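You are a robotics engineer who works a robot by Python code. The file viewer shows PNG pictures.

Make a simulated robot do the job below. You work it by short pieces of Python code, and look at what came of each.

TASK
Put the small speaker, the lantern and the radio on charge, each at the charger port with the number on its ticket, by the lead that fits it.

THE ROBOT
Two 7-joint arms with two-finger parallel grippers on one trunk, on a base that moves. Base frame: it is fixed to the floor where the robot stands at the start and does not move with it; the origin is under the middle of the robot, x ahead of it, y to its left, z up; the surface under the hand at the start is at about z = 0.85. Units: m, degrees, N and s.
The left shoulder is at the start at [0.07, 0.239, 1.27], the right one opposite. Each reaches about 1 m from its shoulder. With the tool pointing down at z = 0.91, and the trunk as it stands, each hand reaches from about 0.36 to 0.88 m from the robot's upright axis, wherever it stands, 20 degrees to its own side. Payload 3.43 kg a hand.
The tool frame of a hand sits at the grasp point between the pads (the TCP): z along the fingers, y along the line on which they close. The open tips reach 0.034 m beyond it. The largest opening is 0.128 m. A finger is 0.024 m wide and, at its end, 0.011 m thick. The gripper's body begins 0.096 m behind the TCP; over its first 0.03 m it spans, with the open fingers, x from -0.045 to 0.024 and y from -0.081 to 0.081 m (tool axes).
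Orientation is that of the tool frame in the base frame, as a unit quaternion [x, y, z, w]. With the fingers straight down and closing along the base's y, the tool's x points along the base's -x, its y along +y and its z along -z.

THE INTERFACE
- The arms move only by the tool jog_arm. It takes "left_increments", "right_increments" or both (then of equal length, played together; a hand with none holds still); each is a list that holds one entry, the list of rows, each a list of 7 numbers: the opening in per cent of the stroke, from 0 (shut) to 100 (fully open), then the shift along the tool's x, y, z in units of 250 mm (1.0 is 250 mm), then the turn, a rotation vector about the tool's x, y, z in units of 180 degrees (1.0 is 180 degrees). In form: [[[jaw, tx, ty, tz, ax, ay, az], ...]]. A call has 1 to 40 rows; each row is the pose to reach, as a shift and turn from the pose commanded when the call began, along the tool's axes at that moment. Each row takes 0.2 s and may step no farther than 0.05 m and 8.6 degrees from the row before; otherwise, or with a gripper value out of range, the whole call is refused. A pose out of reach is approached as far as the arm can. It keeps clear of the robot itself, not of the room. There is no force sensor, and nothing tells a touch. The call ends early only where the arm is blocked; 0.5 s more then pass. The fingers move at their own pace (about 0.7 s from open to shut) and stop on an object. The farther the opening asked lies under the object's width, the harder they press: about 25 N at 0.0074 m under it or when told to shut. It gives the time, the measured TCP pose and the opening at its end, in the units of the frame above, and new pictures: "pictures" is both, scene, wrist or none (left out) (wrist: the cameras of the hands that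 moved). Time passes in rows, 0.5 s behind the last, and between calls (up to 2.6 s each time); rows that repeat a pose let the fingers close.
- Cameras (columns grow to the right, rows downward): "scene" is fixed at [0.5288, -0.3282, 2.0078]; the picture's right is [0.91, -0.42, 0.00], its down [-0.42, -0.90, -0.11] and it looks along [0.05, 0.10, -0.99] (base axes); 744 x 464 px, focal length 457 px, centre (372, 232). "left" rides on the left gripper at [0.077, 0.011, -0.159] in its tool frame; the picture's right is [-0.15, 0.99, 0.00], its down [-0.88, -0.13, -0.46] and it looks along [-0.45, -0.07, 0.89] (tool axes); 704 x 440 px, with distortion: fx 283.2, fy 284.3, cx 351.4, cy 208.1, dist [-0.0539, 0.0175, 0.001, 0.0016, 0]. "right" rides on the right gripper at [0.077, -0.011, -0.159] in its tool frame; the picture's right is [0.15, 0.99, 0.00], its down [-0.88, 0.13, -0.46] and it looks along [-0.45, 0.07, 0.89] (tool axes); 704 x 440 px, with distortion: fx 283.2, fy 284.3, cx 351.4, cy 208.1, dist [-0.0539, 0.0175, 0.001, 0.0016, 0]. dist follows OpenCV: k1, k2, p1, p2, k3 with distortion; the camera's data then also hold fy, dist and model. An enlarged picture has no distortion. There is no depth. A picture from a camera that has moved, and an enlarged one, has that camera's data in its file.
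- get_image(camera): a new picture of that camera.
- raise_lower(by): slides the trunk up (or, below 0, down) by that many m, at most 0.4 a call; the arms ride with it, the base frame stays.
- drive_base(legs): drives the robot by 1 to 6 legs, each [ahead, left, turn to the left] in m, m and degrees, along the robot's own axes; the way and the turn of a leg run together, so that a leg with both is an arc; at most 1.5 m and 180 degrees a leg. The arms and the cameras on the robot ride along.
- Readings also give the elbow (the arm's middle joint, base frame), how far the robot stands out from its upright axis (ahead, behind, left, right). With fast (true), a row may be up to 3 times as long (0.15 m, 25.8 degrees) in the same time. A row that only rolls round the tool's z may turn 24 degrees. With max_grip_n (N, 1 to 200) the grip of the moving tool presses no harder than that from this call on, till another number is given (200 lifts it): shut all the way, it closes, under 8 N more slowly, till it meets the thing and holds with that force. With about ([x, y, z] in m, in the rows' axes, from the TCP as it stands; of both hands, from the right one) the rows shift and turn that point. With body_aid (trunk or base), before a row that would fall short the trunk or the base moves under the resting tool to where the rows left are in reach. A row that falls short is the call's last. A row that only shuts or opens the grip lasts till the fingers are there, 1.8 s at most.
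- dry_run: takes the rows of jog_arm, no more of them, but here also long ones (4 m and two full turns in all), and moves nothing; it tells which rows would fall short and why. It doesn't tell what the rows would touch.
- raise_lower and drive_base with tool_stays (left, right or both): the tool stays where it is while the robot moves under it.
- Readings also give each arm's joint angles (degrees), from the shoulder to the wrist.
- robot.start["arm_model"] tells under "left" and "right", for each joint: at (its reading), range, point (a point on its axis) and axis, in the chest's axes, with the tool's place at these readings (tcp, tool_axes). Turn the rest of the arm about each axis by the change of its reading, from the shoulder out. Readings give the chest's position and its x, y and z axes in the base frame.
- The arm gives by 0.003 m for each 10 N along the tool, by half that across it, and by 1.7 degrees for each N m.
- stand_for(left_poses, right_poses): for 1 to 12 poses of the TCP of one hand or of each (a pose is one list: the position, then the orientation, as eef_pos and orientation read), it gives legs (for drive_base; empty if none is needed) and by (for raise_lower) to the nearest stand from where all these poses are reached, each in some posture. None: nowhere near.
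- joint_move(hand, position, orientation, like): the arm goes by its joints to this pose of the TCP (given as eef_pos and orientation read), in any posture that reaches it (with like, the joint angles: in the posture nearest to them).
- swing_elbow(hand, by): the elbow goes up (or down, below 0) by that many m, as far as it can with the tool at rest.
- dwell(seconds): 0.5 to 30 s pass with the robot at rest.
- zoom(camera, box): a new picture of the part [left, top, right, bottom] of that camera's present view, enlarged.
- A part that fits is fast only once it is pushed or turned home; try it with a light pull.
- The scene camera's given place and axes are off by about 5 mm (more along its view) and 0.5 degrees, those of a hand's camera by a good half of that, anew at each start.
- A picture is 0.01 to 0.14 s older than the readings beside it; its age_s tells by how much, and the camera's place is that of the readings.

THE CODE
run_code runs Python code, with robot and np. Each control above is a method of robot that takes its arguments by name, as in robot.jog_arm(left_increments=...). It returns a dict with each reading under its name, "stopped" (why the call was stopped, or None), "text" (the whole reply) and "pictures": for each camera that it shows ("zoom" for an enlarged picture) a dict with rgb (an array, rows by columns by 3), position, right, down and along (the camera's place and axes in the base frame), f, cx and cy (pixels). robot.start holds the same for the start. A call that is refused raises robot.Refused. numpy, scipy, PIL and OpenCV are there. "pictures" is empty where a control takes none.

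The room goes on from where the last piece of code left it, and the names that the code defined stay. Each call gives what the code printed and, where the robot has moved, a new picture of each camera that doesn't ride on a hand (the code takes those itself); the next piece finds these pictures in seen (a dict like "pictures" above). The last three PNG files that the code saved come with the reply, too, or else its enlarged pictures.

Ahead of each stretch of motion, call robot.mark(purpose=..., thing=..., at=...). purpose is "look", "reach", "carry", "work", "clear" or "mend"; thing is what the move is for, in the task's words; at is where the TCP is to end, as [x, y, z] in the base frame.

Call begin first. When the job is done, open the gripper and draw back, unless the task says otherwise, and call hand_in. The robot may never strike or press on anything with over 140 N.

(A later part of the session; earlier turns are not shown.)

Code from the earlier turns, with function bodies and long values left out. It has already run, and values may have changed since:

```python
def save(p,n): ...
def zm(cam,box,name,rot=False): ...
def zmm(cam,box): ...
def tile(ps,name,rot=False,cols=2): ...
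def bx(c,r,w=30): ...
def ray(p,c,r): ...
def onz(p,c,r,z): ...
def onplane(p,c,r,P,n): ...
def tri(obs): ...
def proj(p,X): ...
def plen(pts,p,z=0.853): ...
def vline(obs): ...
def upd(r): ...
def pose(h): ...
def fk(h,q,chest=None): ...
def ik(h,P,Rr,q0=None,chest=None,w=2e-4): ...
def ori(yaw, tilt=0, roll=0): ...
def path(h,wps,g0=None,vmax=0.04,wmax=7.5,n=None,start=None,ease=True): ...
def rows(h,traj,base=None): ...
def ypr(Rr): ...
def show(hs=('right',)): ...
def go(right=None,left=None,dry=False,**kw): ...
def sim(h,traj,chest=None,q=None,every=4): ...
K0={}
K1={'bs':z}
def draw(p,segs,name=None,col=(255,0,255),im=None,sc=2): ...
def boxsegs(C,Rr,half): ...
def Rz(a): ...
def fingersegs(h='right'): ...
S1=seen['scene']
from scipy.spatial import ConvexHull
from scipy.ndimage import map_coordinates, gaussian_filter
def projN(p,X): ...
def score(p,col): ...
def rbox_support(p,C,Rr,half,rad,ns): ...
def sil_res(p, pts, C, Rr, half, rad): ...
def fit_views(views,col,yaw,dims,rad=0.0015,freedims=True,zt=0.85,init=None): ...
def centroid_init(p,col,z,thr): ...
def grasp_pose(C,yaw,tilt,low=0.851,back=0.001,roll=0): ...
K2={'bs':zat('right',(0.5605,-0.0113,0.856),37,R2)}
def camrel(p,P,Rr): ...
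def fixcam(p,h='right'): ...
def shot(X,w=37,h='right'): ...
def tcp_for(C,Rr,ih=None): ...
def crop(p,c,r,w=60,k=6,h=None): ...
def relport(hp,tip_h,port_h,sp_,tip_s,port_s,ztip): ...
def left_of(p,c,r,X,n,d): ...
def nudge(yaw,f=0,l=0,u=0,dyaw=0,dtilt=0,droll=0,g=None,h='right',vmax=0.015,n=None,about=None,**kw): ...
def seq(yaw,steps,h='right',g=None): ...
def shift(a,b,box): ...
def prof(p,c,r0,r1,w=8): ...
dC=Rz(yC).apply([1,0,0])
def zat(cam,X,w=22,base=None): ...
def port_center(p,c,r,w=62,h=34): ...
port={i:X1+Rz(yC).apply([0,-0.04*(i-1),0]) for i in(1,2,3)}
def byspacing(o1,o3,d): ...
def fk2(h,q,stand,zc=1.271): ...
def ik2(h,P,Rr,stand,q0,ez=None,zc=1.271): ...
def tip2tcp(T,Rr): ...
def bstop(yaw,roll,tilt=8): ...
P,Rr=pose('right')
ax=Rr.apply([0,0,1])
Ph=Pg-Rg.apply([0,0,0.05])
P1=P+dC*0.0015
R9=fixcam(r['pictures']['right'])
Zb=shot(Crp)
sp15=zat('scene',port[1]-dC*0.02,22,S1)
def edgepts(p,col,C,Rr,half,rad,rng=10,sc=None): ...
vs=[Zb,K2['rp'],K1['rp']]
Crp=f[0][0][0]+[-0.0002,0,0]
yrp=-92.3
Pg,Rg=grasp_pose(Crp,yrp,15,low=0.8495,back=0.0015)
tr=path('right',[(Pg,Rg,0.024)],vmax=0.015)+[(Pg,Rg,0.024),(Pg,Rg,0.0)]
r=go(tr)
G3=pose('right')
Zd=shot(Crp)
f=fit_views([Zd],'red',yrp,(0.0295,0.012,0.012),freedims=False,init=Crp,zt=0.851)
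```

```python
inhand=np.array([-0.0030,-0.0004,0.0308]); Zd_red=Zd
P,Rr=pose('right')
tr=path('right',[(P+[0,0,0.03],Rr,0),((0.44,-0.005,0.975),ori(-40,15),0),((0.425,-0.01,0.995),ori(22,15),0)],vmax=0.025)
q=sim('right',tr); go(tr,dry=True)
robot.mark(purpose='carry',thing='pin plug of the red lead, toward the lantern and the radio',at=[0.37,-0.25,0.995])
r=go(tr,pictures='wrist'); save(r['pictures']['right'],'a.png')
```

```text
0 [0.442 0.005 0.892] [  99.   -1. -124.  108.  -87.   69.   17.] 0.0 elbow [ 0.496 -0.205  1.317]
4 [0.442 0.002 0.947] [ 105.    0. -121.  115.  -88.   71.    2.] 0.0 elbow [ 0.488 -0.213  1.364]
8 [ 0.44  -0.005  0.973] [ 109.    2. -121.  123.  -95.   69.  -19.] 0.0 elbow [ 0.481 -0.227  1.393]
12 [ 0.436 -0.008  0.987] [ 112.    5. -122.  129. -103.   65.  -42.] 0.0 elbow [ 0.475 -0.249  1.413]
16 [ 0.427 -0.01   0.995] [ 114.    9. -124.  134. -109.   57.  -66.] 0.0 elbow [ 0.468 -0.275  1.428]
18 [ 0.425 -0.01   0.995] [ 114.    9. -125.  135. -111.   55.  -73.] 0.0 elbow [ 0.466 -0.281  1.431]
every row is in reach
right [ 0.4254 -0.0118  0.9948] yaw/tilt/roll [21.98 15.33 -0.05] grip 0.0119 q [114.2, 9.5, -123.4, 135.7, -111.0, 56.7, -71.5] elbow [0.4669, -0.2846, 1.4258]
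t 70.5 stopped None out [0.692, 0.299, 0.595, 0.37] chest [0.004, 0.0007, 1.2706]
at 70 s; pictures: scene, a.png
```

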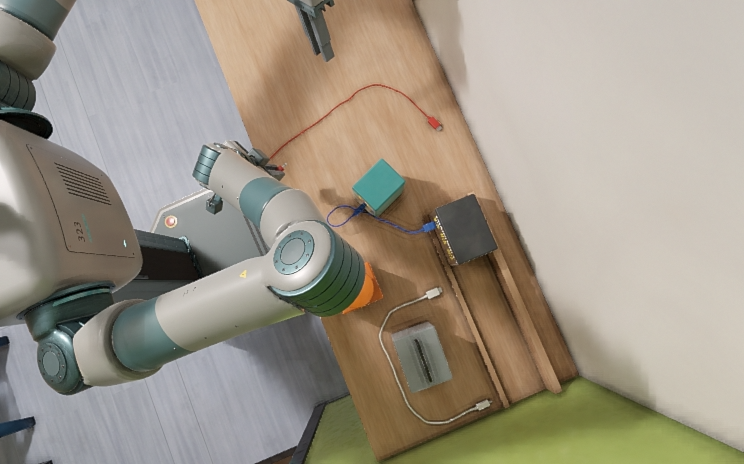

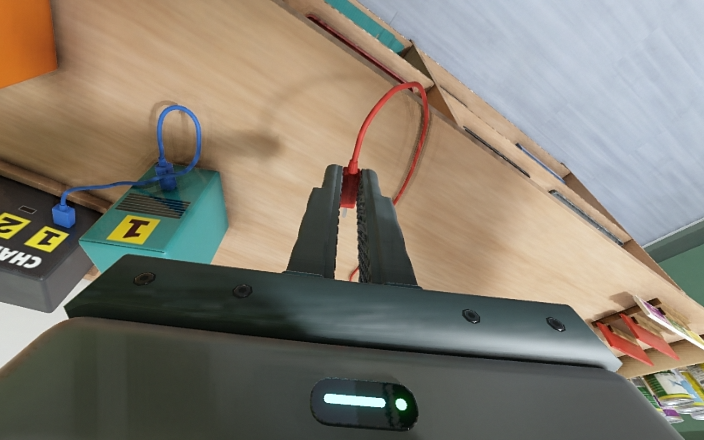

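```python
r=upd(robot.drive_base(legs=[[0.027,0.041,-40]])); print(r['text'])
Ra=fixcam(robot.get_image(camera='right')['pictures']['right']); save(Ra,'a.png')
La=fixcam(robot.get_image(camera='left')['pictures']['left'],'left'); save(La,'b.png'); show(('right','left'))
```

```text
clock: 73.1
left_eef_pos: [0.6376, -0.2495, 1.0981]
left_orientation: [0.172, 0.959, -0.197, -0.109]
left_grip_width: 0.0246
left_joint angles: [86.8, 44.0, -78.5, 96.2, -75.7, 78.6, -108.9]
left_elbow: [0.6742, 0.1659, 1.2568]
right_eef_pos: [0.3569, -0.2514, 0.9958]
right_orientation: [0.154, 0.979, -0.02, 0.131]
right_grip_width: 0.0119
right_joint angles: [114.2, 9.6, -123.4, 135.6, -111.0, 56.7, -71.6]
right_elbow: [0.214, -0.4842, 1.4289]
trunk travel left (down, up): [-0.75, 0.19]
robot x, y, heading: [0.0395, 0.0277, -39.8]
stands out: [0.692, 0.299, 0.595, 0.37]
chest position: [0.0428, 0.0263, 1.2691]
chest axes: [[0.7672, -0.6414, -0.0044], [0.6414, 0.7672, -0.0009], [0.004, -0.0021, 1.0]]
right [ 0.3569 -0.2514  0.9958] yaw/tilt/roll [-17.87  15.23   0.07] grip 0.0119 q [114.2, 9.6, -123.4, 135.6, -111.0, 56.7, -71.6] elbow [0.214, -0.4842, 1.4289]
left [ 0.6376 -0.2495  1.0981] yaw/tilt/roll [-18.39  -8.94 -24.54] grip 0.0246 q [86.8, 44.0, -78.5, 96.2, -75.7, 78.6, -108.9] elbow [0.6742, 0.1659, 1.2568]
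t 73.1 stopped None out [0.692, 0.299, 0.595, 0.37] chest [0.0428, 0.0263, 1.2691]
at 73 s; pictures: scene, a.png, b.png
```

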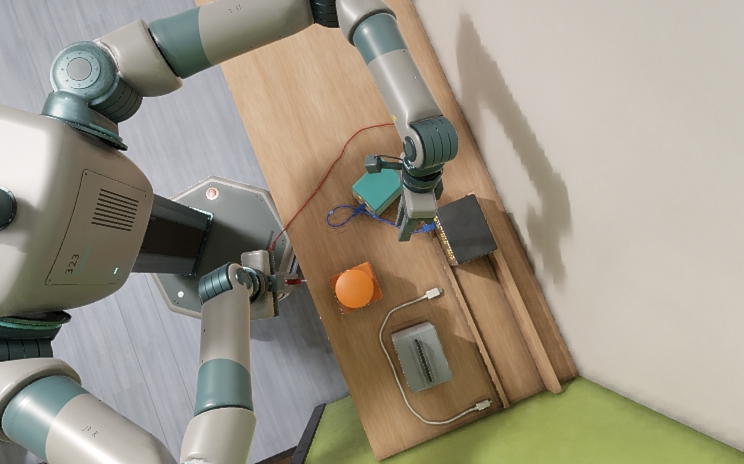

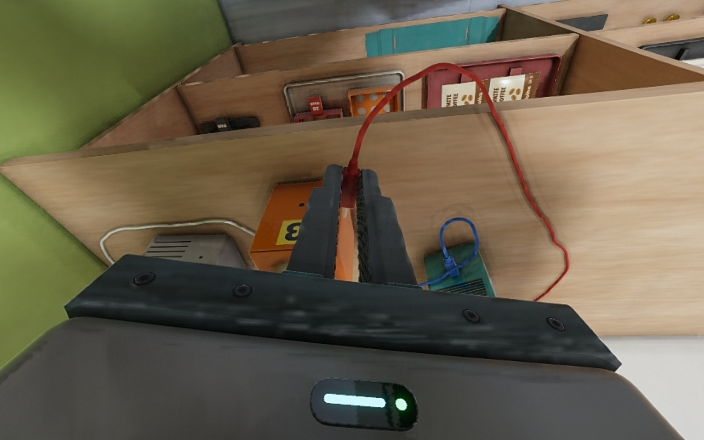

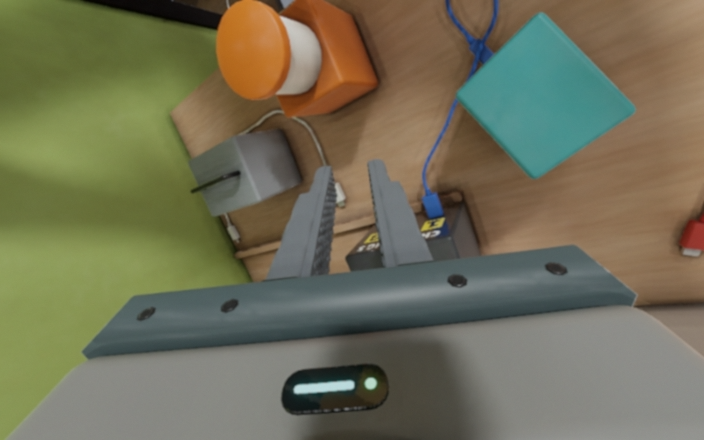

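```python
Zl=fixcam(zmm('right',[245,175,363,255])); Zr=fixcam(zmm('right',[130,205,248,279]))
save(Zl,'a.png'); save(Zr,'b.png')
```

```text
at 73 s; pictures: a.png, b.png
```

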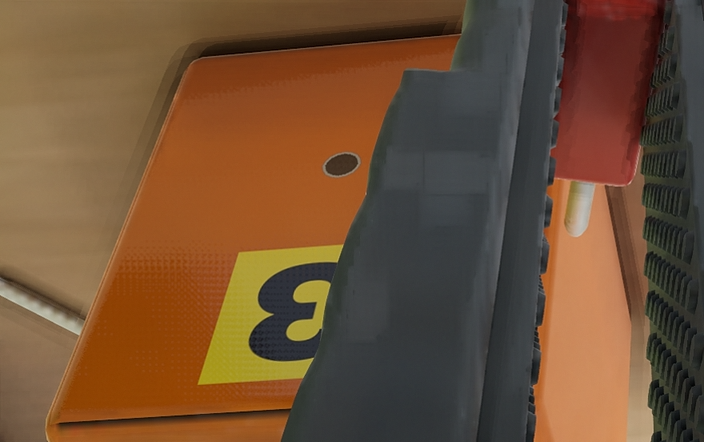

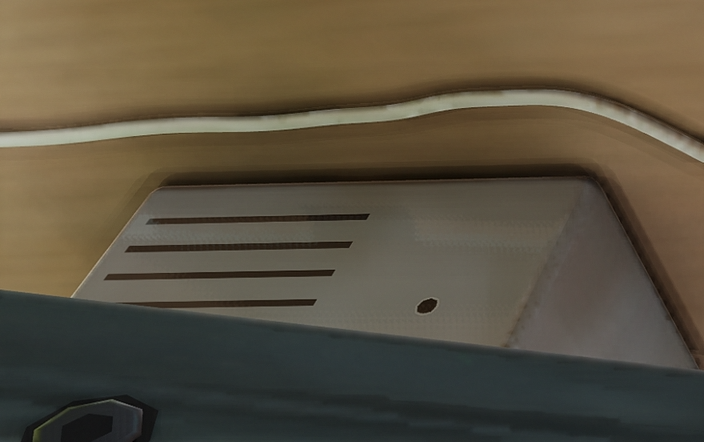

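```python
tile([crop(Zl,341,165,30,12),crop(Zr,427,305,30,12)],'a.png')
def face(p,a,b,z=0.851):
    A=onz(p,*a,z);B=onz(p,*b,z); yw=np.degrees(np.arctan2(*(B-A)[1::-1]))-90; n=Rz(yw).apply([1,0,0]); return A-n*0.001,B-n*0.001,yw,n
A,B,yL,dL=face(Zl,(200,58),(455,35.5)); print('lantern',A,B,yL)
pL=onplane(Zl,341.5,165,A,dL); print(pL,np.linalg.norm(onplane(Zl,325,167,A,dL)-onplane(Zl,358,163,A,dL)))
A2,B2,yR,dR=face(Zr,(165,186),(585,177)); print('radio',A2,B2,yR)
pR=onplane(Zr,427,305.5,A2,dR); print(pR,np.linalg.norm(onplane(Zr,418,306,A2,dR)-onplane(Zr,436.5,305,A2,dR)))
P,Rr=pose('right'); zc=(P+Rr.apply(inhand))[2]
print('red pin dia',np.linalg.norm(onz(Zl,565.5,215,zc)-onz(Zl,589.5,218,zc)))
k=K0['r_wp']; save(k,'b.png')
```

```text
lantern [ 0.4372 -0.3668  0.851 ] [ 0.4392 -0.3074  0.851 ] -1.9818876937702754
[ 0.4386 -0.3258  0.8936] 0.006875137359978316
radio [ 0.5041 -0.5901  0.851 ] [ 0.5156 -0.4734  0.851 ] -5.616479599431813
[ 0.5133 -0.4967  0.8936] 0.004631136488541401
red pin dia 0.003468800663544356
at 73 s; pictures: a.png, b.png
```

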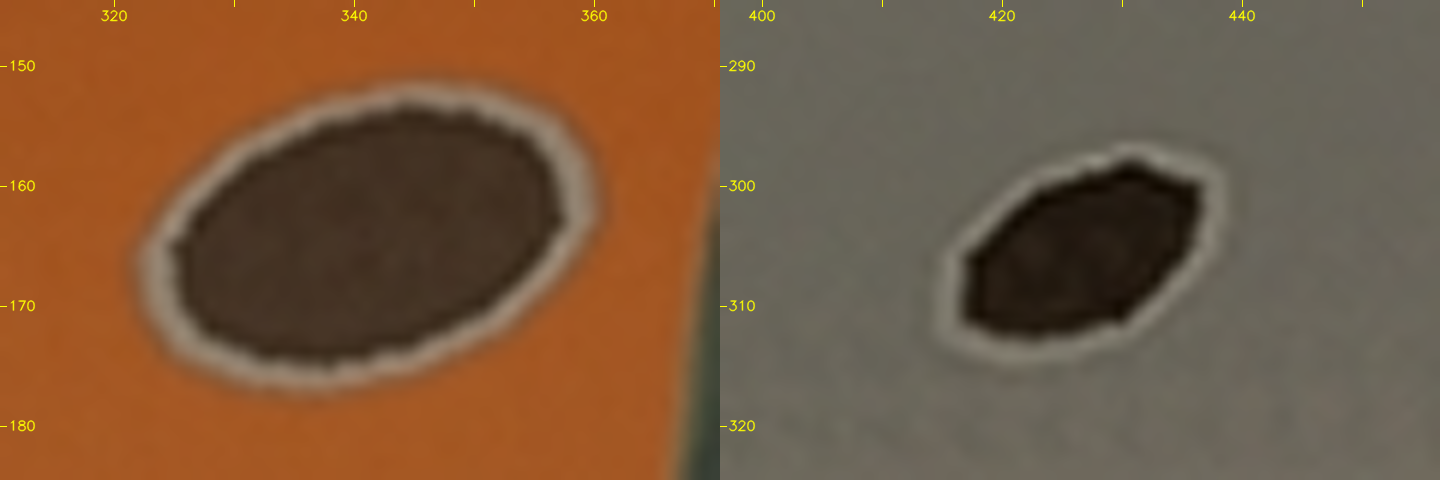

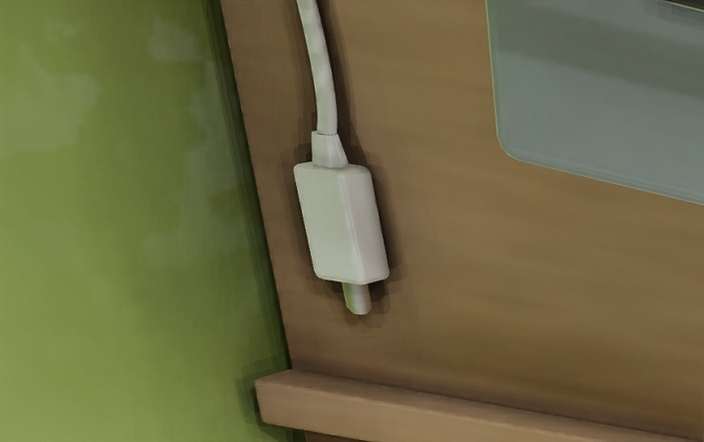

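```python
yR=-5.6; dR=Rz(yR).apply([1,0,0]); lR=Rz(yR).apply([0,1,0]); pR[2]=0.8945
Rt=ori(yR,15); Ppre=tcp_for(pR-dR*(0.0148+0.013+0.016),Rt); print(Ppre)
tr=path('right',[((0.362,-0.40,0.98),ori(-12,15),0),((0.405,-0.478,0.95),Rt,0),(Ppre,Rt,0)],vmax=0.025)
sim('right',tr,every=3)
Rl=bstop(yR,-25,12); Tl=pR+dR*(0.100+0.003+0.012)-lR*0.008; Tl[2]=0.892; Pl=Tl-Rl.apply([0,0,0.034]); print(Pl)
tl=path('left',[(Pl+dR*0.004-Rl.apply([0,0,0.14]),Rl,0.02),(Pl+dR*0.004-Rl.apply([0,0,0.03]),Rl,0.02),(Pl,Rl,0.02)],vmax=0.025)
for p,r_,g in tl: print((p+r_.apply([0,0,0.034])).round(3),end='')
print(); sim('left',tl,every=3); print(len(tr),len(tl)); go(tr,tl,dry=True)
sr=zmm('scene',[375,310,470,400]); 
for c in [(432,84),(527,351)]: X_=onz(sr,*c,0.961)+[-0.002,-0.002,0]; print(X_,(X_-pR)@dR)
save(sr,'a.png')
```

```text
[ 0.4589 -0.491   0.9235]
0 [ 0.357 -0.258  0.996] [ 114.   11. -124.  135. -111.   56.  -74.] 0.0 elbow [ 0.208 -0.494  1.428]
3 [ 0.358 -0.325  0.991] [ 116.   19. -130.  132. -110.   50.  -88.] 0.0 elbow [ 0.157 -0.533  1.43 ]
6 [ 0.361 -0.392  0.981] [ 116.   26. -135.  127. -108.   45. -104.] 0.0 elbow [ 0.114 -0.559  1.425]
9 [ 0.385 -0.459  0.962] [ 115.   28. -139.  116. -100.   39. -125.] 0.0 elbow [ 0.098 -0.572  1.409]
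12 [ 0.435 -0.489  0.934] [ 109.   25. -137.  103.  -92.   37. -138.] 0.0 elbow [ 0.128 -0.569  1.377]
14 [ 0.459 -0.491  0.923] [ 107.   23. -136.   98.  -89.   37. -141.] 0.0 elbow [ 0.146 -0.563  1.363]
[ 0.6348 -0.5022  0.9221]
[ 0.631 -0.269  1.067][ 0.638 -0.293  1.067][ 0.645 -0.323  1.064][ 0.651 -0.351  1.059][ 0.656 -0.377  1.054][ 0.659 -0.4    1.046][ 0.661 -0.421  1.038][ 0.662 -0.44   1.029][ 0.663 -0.456  1.019][ 0.662 -0.469  1.007][ 0.658 -0.479  0.986][ 0.651 -0.488  0.962][ 0.643 -0.497  0.936][ 0.636 -0.507  0.913][ 0.629 -0.514  0.897][ 0.627 -0.516  0.892]
0 [ 0.64  -0.258  1.098] [  87.   42.  -79.   93.  -76.   79. -110.] 0.0 elbow [0.675 0.156 1.256]
3 [ 0.66  -0.338  1.09 ] [  87.   32.  -80.   78.  -77.   78. -109.] 0.0 elbow [0.666 0.078 1.255]
6 [ 0.669 -0.408  1.068] [  86.   22.  -81.   65.  -79.   75. -108.] 0.0 elbow [0.645 0.01  1.248]
9 [ 0.67  -0.455  1.037] [  85.   15.  -81.   54.  -80.   72. -108.] 0.0 elbow [ 0.621 -0.038  1.234]
12 [ 0.651 -0.484  0.966] [  80.   10.  -83.   47.  -81.   68. -111.] 0.0 elbow [ 0.596 -0.069  1.197]
15 [ 0.635 -0.502  0.922] [  77.    6.  -83.   41.  -82.   65. -113.] 0.0 elbow [ 0.574 -0.092  1.175]
15 16
every row is in reach
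[ 0.6127 -0.478   0.961 ] 0.09712865431961867
[ 0.6008 -0.5975  0.961 ] 0.0969333796685048
at 73 s; pictures: scene, a.png
```

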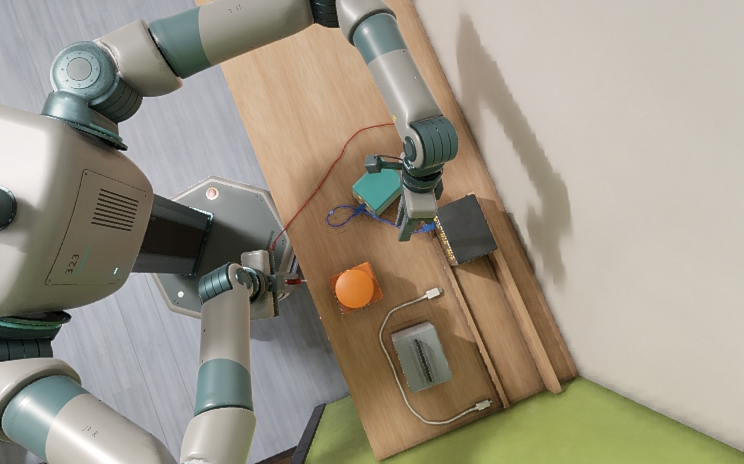

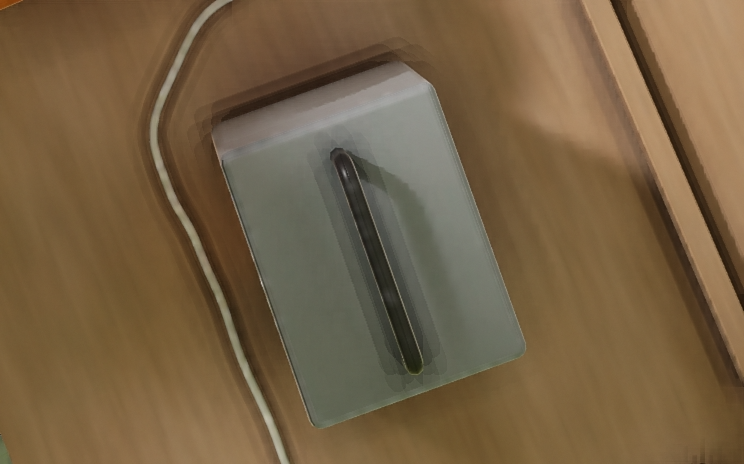

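```python
Lwp=fixcam(zat('left',(0.646,-0.711,0.858),37),'left'); Lwb=fixcam(zat('left',(0.652,-0.419,0.857),37),'left')
robot.mark(purpose='carry',thing='pin plug of the red lead, to the radio',at=Ppre.tolist())
r=go(tr,tl,pictures='wrist'); Rb=fixcam(r['pictures']['right']); save(Rb,'b.png'); Lb=fixcam(r['pictures']['left'],'left'); save(Lb,'c.png')
Zi=shot(pR-dR*0.006); sq=zat('scene',pR-dR*0.005,22,S1); tile([Zi,sq],'a.png')
```

```text
right [ 0.4578 -0.4922  0.924 ] yaw/tilt/roll [-5.56 15.08 -0.07] grip 0.0119 q [100.7, 28.6, -124.5, 99.9, -96.4, 47.5, -140.4] elbow [0.1194, -0.5862, 1.3233]
left [ 0.6344 -0.5035  0.9215] yaw/tilt/roll [  0.01 -13.16 -24.29] grip 0.0197 q [76.8, 7.0, -82.5, 44.7, -83.5, 64.9, -111.0] elbow [0.5833, -0.0848, 1.1753]
t 77.4 stopped None out [0.848, 0.299, 0.338, 0.506] chest [0.0437, 0.025, 1.2672]
at 77 s; pictures: scene, b.png, c.png, a.png
```

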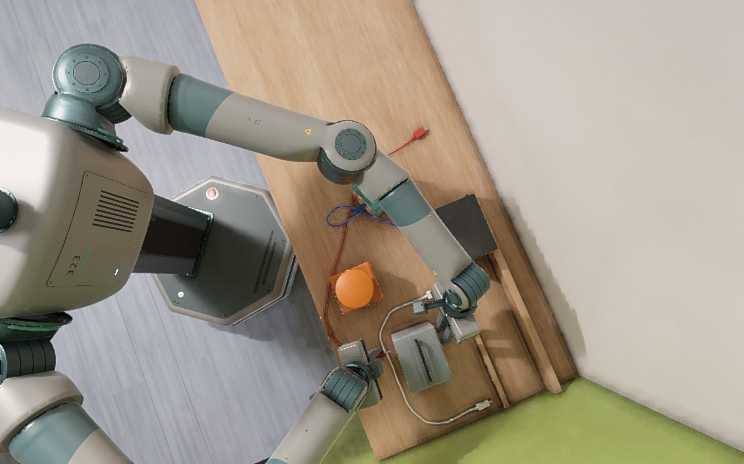

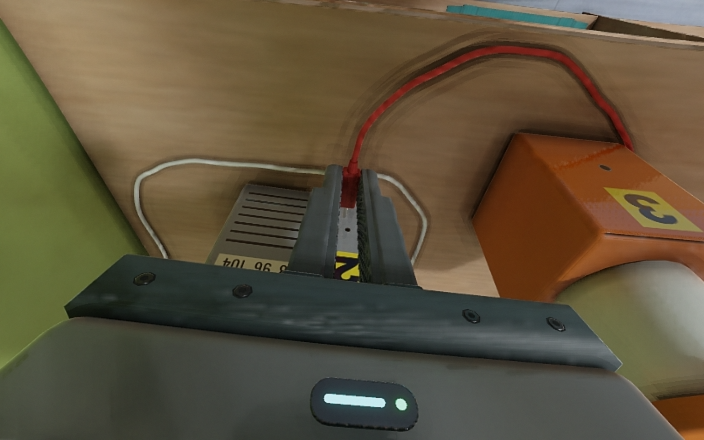

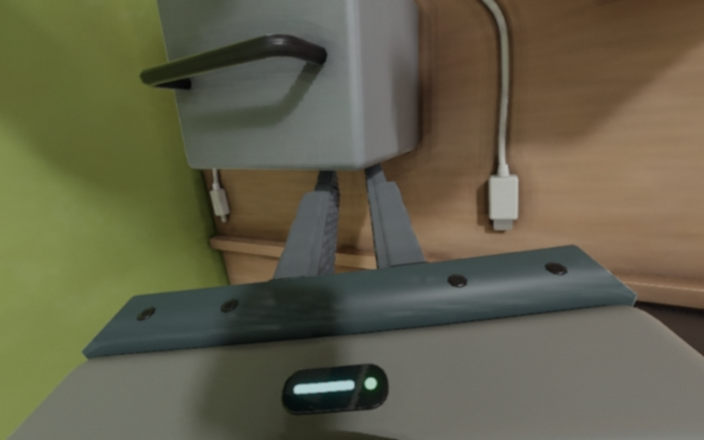

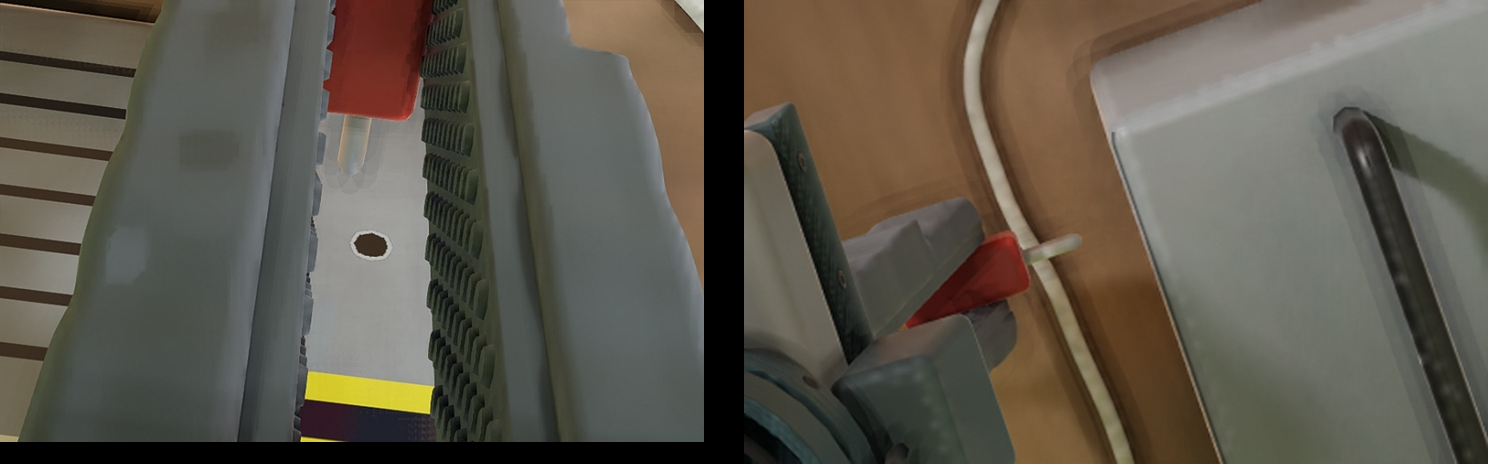

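```python
Zt=fixcam(zmm('right',[290,222,408,296]))
tile([crop(Zi,360,205,70,5,65),crop(sq,365,235,70,5,65),Zt],'a.png')
Lwp2=fixcam(zat('left',(0.646,-0.711,0.858),37),'left'); Lwb2=fixcam(zat('left',(0.652,-0.419,0.857),37),'left'); Zl2=shot(pL)
```

```text
at 77 s; pictures: a.png
```

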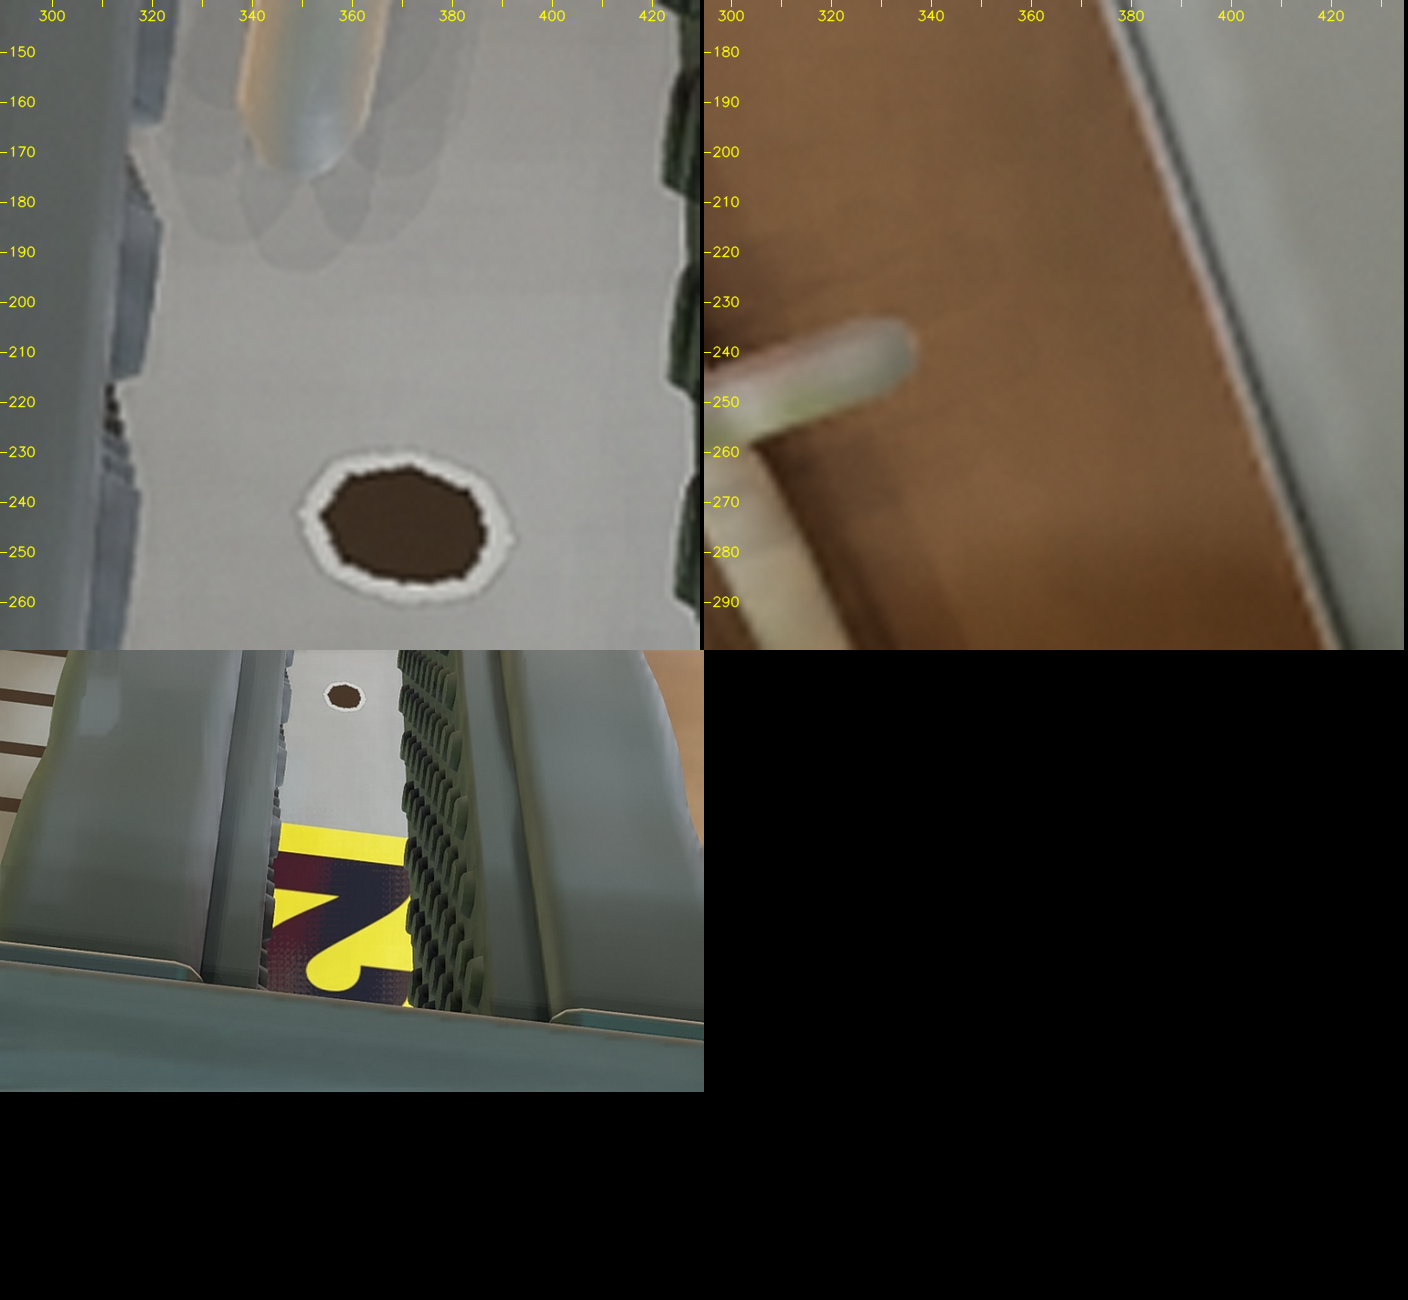

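```python
P,Rr=pose('right'); zc=(P+Rr.apply(inhand))[2]
Th=onz(Zi,350.3,163,zc); Ts=onz(sq,331.5,240.5,zc)
e1=onz(sq,373.5,170,0.853); e2=onz(sq,418.5,300,0.853); yR=np.degrees(np.arctan2(*(e1-e2)[1::-1]))-90; dR=Rz(yR).apply([1,0,0])
gap=(e1-Ts)@dR; print('yaw',yR,'gap',gap,'Th',Th,'Ts',Ts, 'tip in plug frame',Rz(-yR).apply(Th-(P+Rr.apply(inhand))))
X=onplane(Zi,370.4,244.9,Th+dR*gap,dR); rel=Rz(-yR).apply(X-Th); print(X,rel)
tipR=Rr.inv().apply(Th-P)
a=onz(sq,284,257,zc);b=onz(sq,331.5,240.5,zc); print('pin yaw',np.degrees(np.arctan2(*(b-a)[1::-1])))
```

```text
yaw -5.622913650138983 gap 0.014199914162887595 Th [ 0.496  -0.4968  0.895 ] Ts [ 0.4992 -0.494   0.895 ] tip in plug frame [ 0.0275 -0.0004  0.    ]
[ 0.5106 -0.4935  0.8959] [0.0142 0.0047 0.0009]
pin yaw -6.079193682436298
at 77 s; pictures: none, as the robot has not moved
```

```python
robot.mark(purpose='work',thing='pin plug of the red lead into the radio',at=(P+dR*0.028+lR*0.0047).tolist())
r=go(nudge(yR,0.0105,0.0047,0.0009,dyaw=0.2,about=tipR,vmax=0.006))
Zi=shot(X-dR*0.002); sq=zat('scene',pR-dR*0.005,22,S1)
tile([crop(Zi,352,215,50,7,45),crop(sq,380,225,50,7,45)],'a.png')
```

```text
right [ 0.4703 -0.4895  0.9239] yaw/tilt/roll [-5.56 15.08 -0.07] grip 0.0119 q [100.2, 27.2, -123.9, 98.2, -95.6, 47.8, -140.9] elbow [0.1285, -0.5843, 1.3191]
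t 78.6 stopped None out [0.848, 0.299, 0.338, 0.496] chest [0.0438, 0.0249, 1.2672]
at 79 s; pictures: scene, a.png
```

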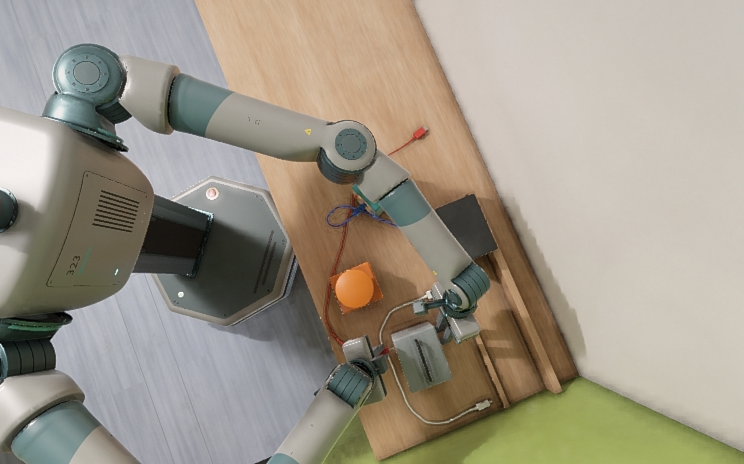

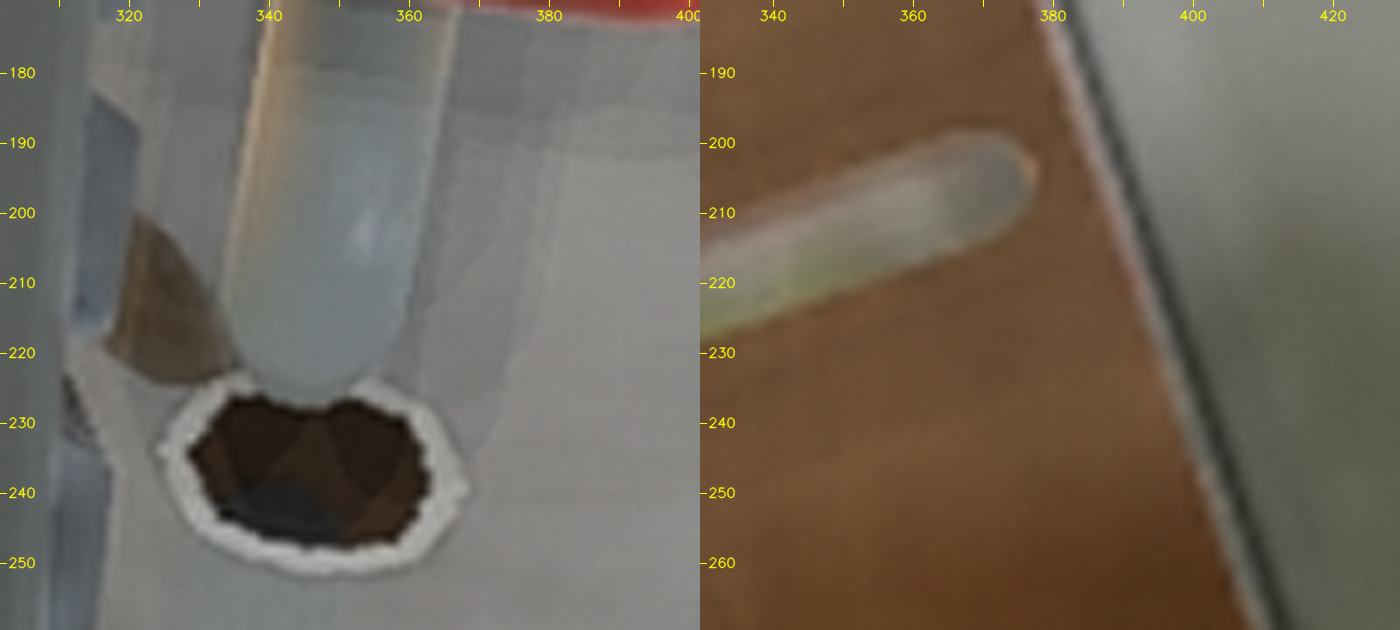

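```python
P,Rr=pose('right'); zc=(P+Rr.apply(inhand))[2]
Th=onz(Zi,346.3,215.8,zc); Ts=onz(sq,371.2,205.3,zc)
gap=(e1-Ts)@dR; X=onplane(Zi,346,236.5,Th+dR*gap,dR); rel=Rz(-yR).apply(X-Th); print(gap,X,rel)
l,u=rel[1]*1000,rel[2]*1000
if abs(l)<1.5 and abs(u)<1.5:
    r=go(seq(yR,[(0.8,l,u),(2.2,l,u),(3.6,l,u),(5.0,l,u),(6.4,l,u)]))
    Zi=shot(X-dR*0.002); sq=zat('scene',pR-dR*0.005,22,S1)
    tile([crop(Zi,352,215,50,7,45),crop(sq,380,225,50,7,45)],'a.png')
```

```text
0.003136785015798708 [ 0.512  -0.4942  0.8957] [0.0031 0.0004 0.0007]
right [ 0.4756 -0.4903  0.9236] yaw/tilt/roll [-5.58 14.97 -0.19] grip 0.0119 q [100.1, 26.5, -123.5, 97.2, -94.7, 48.2, -141.5] elbow [0.1318, -0.5784, 1.3176]
t 80.1 stopped None out [0.848, 0.299, 0.338, 0.491] chest [0.0437, 0.0248, 1.2671]
at 80 s; pictures: scene, a.png
```

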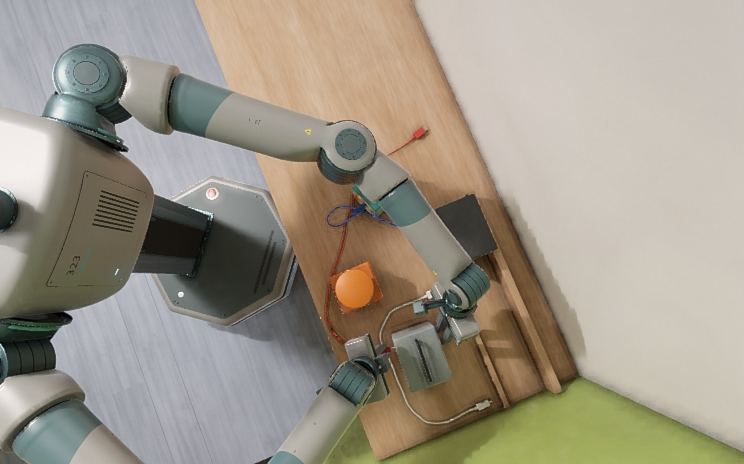

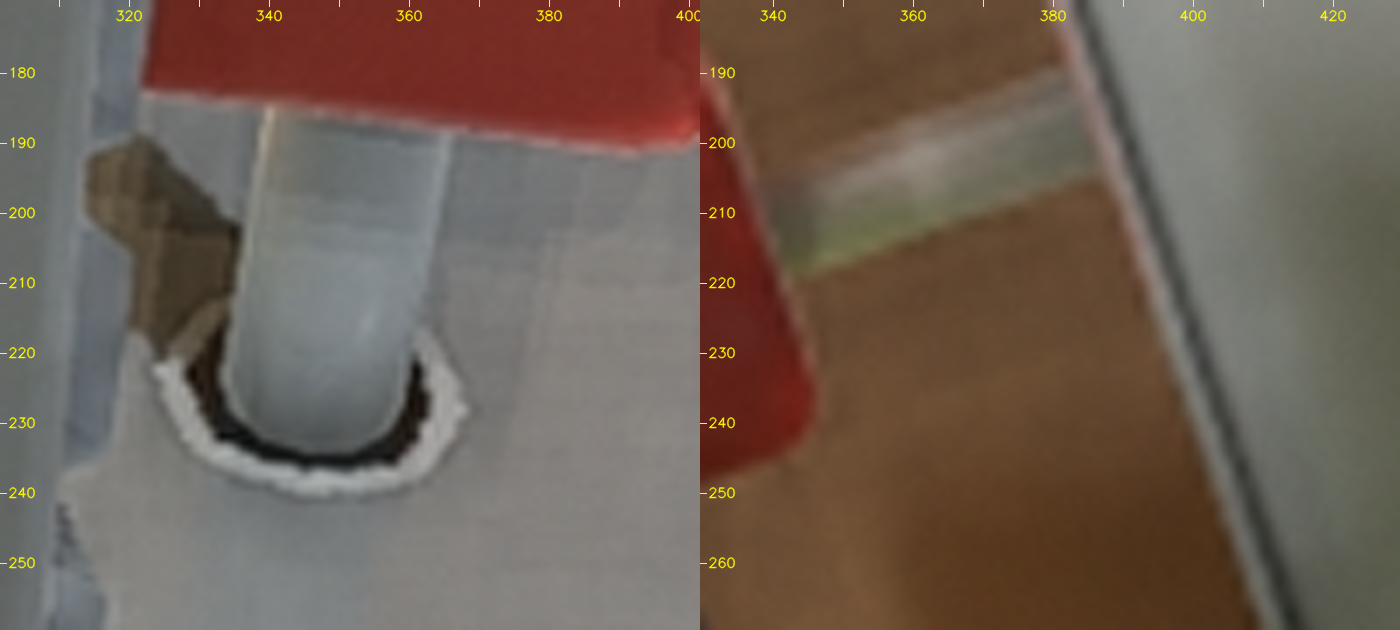

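```python
r=go(seq(yR,[(2.0*i,0,0) for i in range(1,10)])); show(('left',))
Zi=shot(X+dR*0.002); sq2=zat('scene',pR-dR*0.005,22,S1)
tile([Zi,sq2,crop(Zi,352,235,50,7,30),crop(sq2,385,205,50,7,30)],'a.png'); print(shift(sq,sq2,(570,90,650,170)))
```

```text
right [ 0.4912 -0.4906  0.9241] yaw/tilt/roll [-5.56 14.38 -0.11] grip 0.0119 q [99.3, 24.7, -122.5, 93.5, -92.3, 49.1, -144.2] elbow [0.1459, -0.5727, 1.3136]
t 82.3 stopped None out [0.85, 0.299, 0.34, 0.479] chest [0.0441, 0.0249, 1.2671]
left [ 0.6379 -0.5029  0.9219] yaw/tilt/roll [ -0.11 -12.54 -24.39] grip 0.0193 q [76.9, 7.2, -82.7, 45.0, -83.9, 64.5, -110.7] elbow [0.5796, -0.082, 1.1752]
t 82.3 stopped None out [0.85, 0.299, 0.34, 0.479] chest [0.0441, 0.0249, 1.2671]
(np.float64(34.65), np.float64(-5.61), 0.988)
at 82 s; pictures: scene, a.png
```

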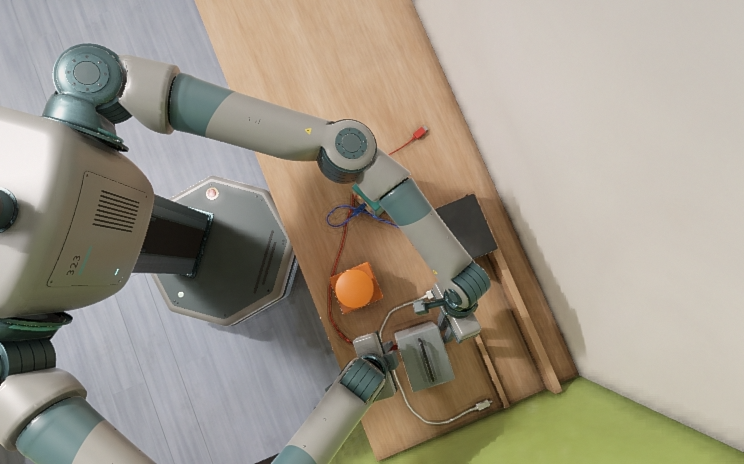

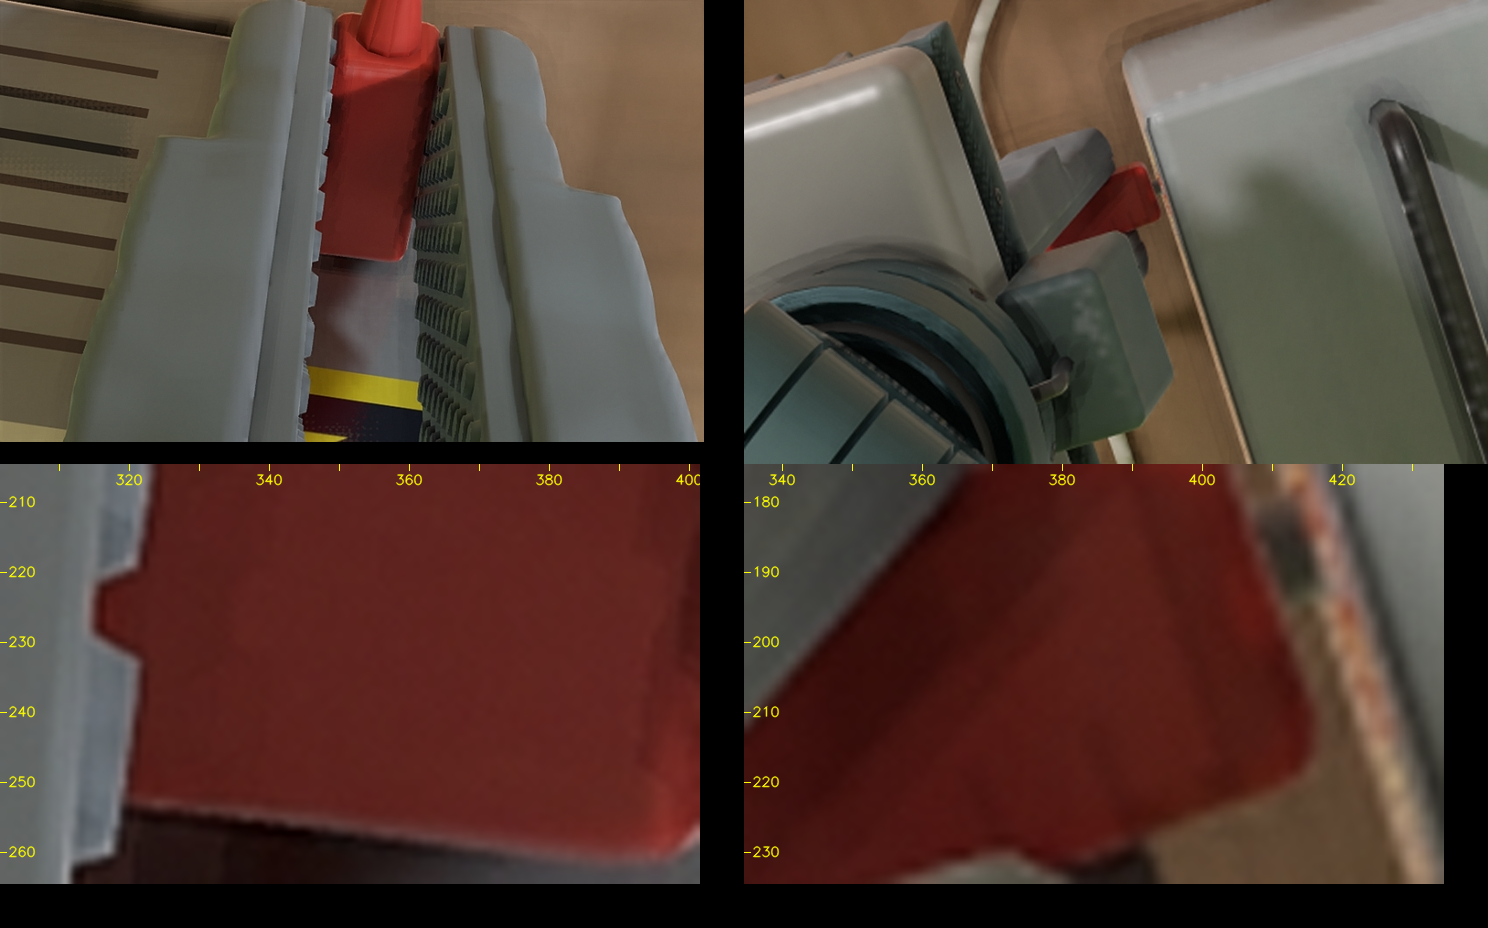

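```python
r=go(seq(yR,[(1.75*i,0,0) for i in range(1,5)])); show(('left',))
Zi=shot(X+dR*0.002); sq3=zat('scene',pR-dR*0.005,22,S1)
tile([Zi,sq3,crop(Zi,352,265,50,7,30),crop(sq3,405,195,50,7,30)],'a.png'); print(shift(sq,sq3,(570,90,650,170))); print(prof(Zi,365,200,420))
```

```text
right [ 0.4968 -0.4908  0.9235] yaw/tilt/roll [-5.8  14.05 -0.21] grip 0.0119 q [99.0, 24.1, -122.2, 92.1, -91.3, 49.7, -145.2] elbow [0.15, -0.5698, 1.3111]
t 83.5 stopped None out [0.85, 0.299, 0.34, 0.475] chest [0.0434, 0.0252, 1.2672]
left [ 0.6395 -0.5031  0.9213] yaw/tilt/roll [ -0.08 -12.2  -24.28] grip 0.0192 q [76.9, 7.3, -82.8, 44.9, -84.2, 64.4, -110.7] elbow [0.5796, -0.082, 1.1752]
t 83.5 stopped None out [0.85, 0.299, 0.34, 0.475] chest [0.0434, 0.0252, 1.2672]
(np.float64(44.82), np.float64(-9.14), 0.984)
[(281, 6), (286, 17), (297, 5), (300, 5), (390, 18), (417, 44)]
at 84 s; pictures: scene, a.png
```

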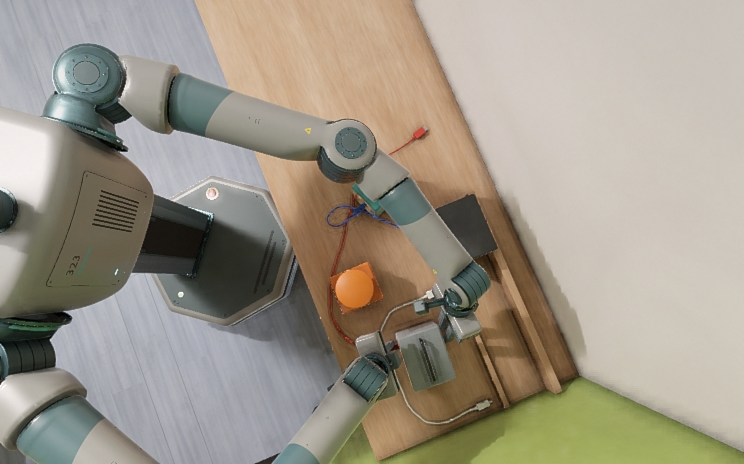

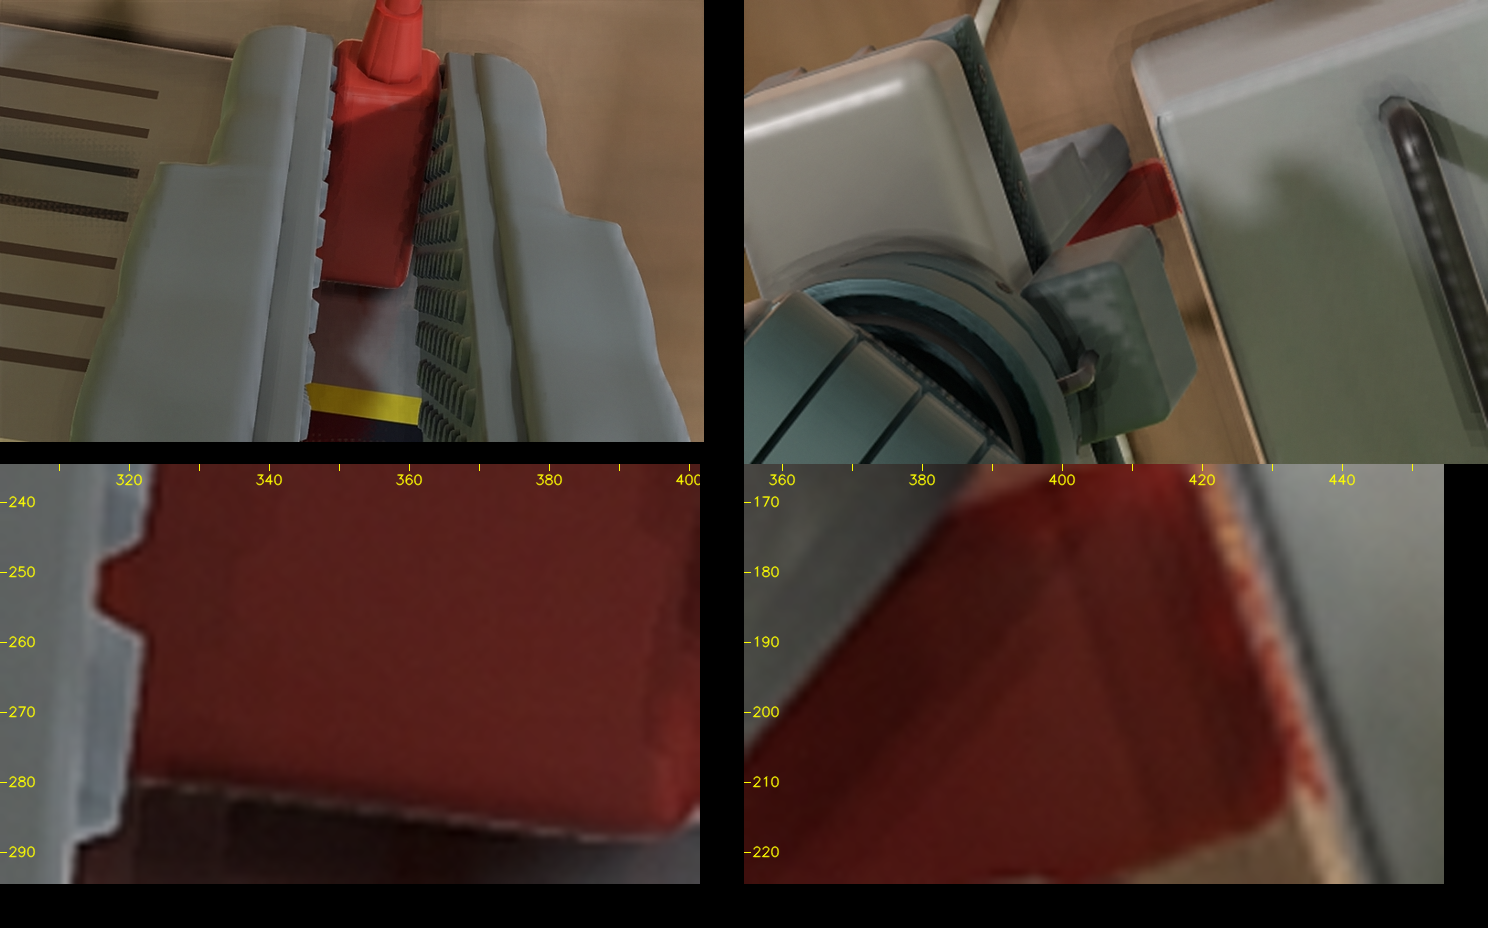

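```python
Pl0,Rl0=pose('left')
tl=[(Pl0,Rl0,0.02)]*2+path('left',[(Pl0+dR*0.004-Rl0.apply([0,0,0.05]),Rl0,0.02),(Pl0+dR*0.004-Rl0.apply([0,0,0.15]),Rl0,0.02),((0.645,-0.33,1.11),bstop(-15,-20,13),0.02)],vmax=0.035)
n=7; tr=seq(yR,[(-15*(i+1)/n,0,0) for i in range(n)])
robot.mark(purpose='work',thing='light pull on the red plug in the radio',at=tr[-1][0].tolist())
r=go(tr,tl)
Zi=shot(X-dR*0.006); sq4=zat('scene',pR-dR*0.005,22,S1); print(shift(sq,sq4,(570,90,650,170))); print(prof(Zi,365,200,420))
sw=zat('scene',(0.646,-0.711,0.858),25,S1)
tile([crop(sq4,385,195,50,7,30),sq4,sw,Lwp2],'a.png')
```

```text
right [ 0.4872 -0.4893  0.9251] yaw/tilt/roll [-5.45 14.97 -0.09] grip 0.0119 q [98.9, 25.5, -122.8, 94.7, -94.1, 48.3, -143.0] elbow [0.1408, -0.576, 1.3167]
left [ 0.6445 -0.3279  1.1101] yaw/tilt/roll [-10.48 -14.57 -19.87] grip 0.0198 q [88.9, 31.1, -78.9, 79.1, -74.5, 84.2, -104.8] elbow [0.6631, 0.073, 1.2718]
t 87.2 stopped None out [0.765, 0.299, 0.514, 0.483] chest [0.0443, 0.0254, 1.2735]
(np.float64(0.91), np.float64(-5.05), 0.984)
[(284, 7), (288, 16), (291, 4), (299, 7), (395, 29)]
at 87 s; pictures: scene, a.png
```

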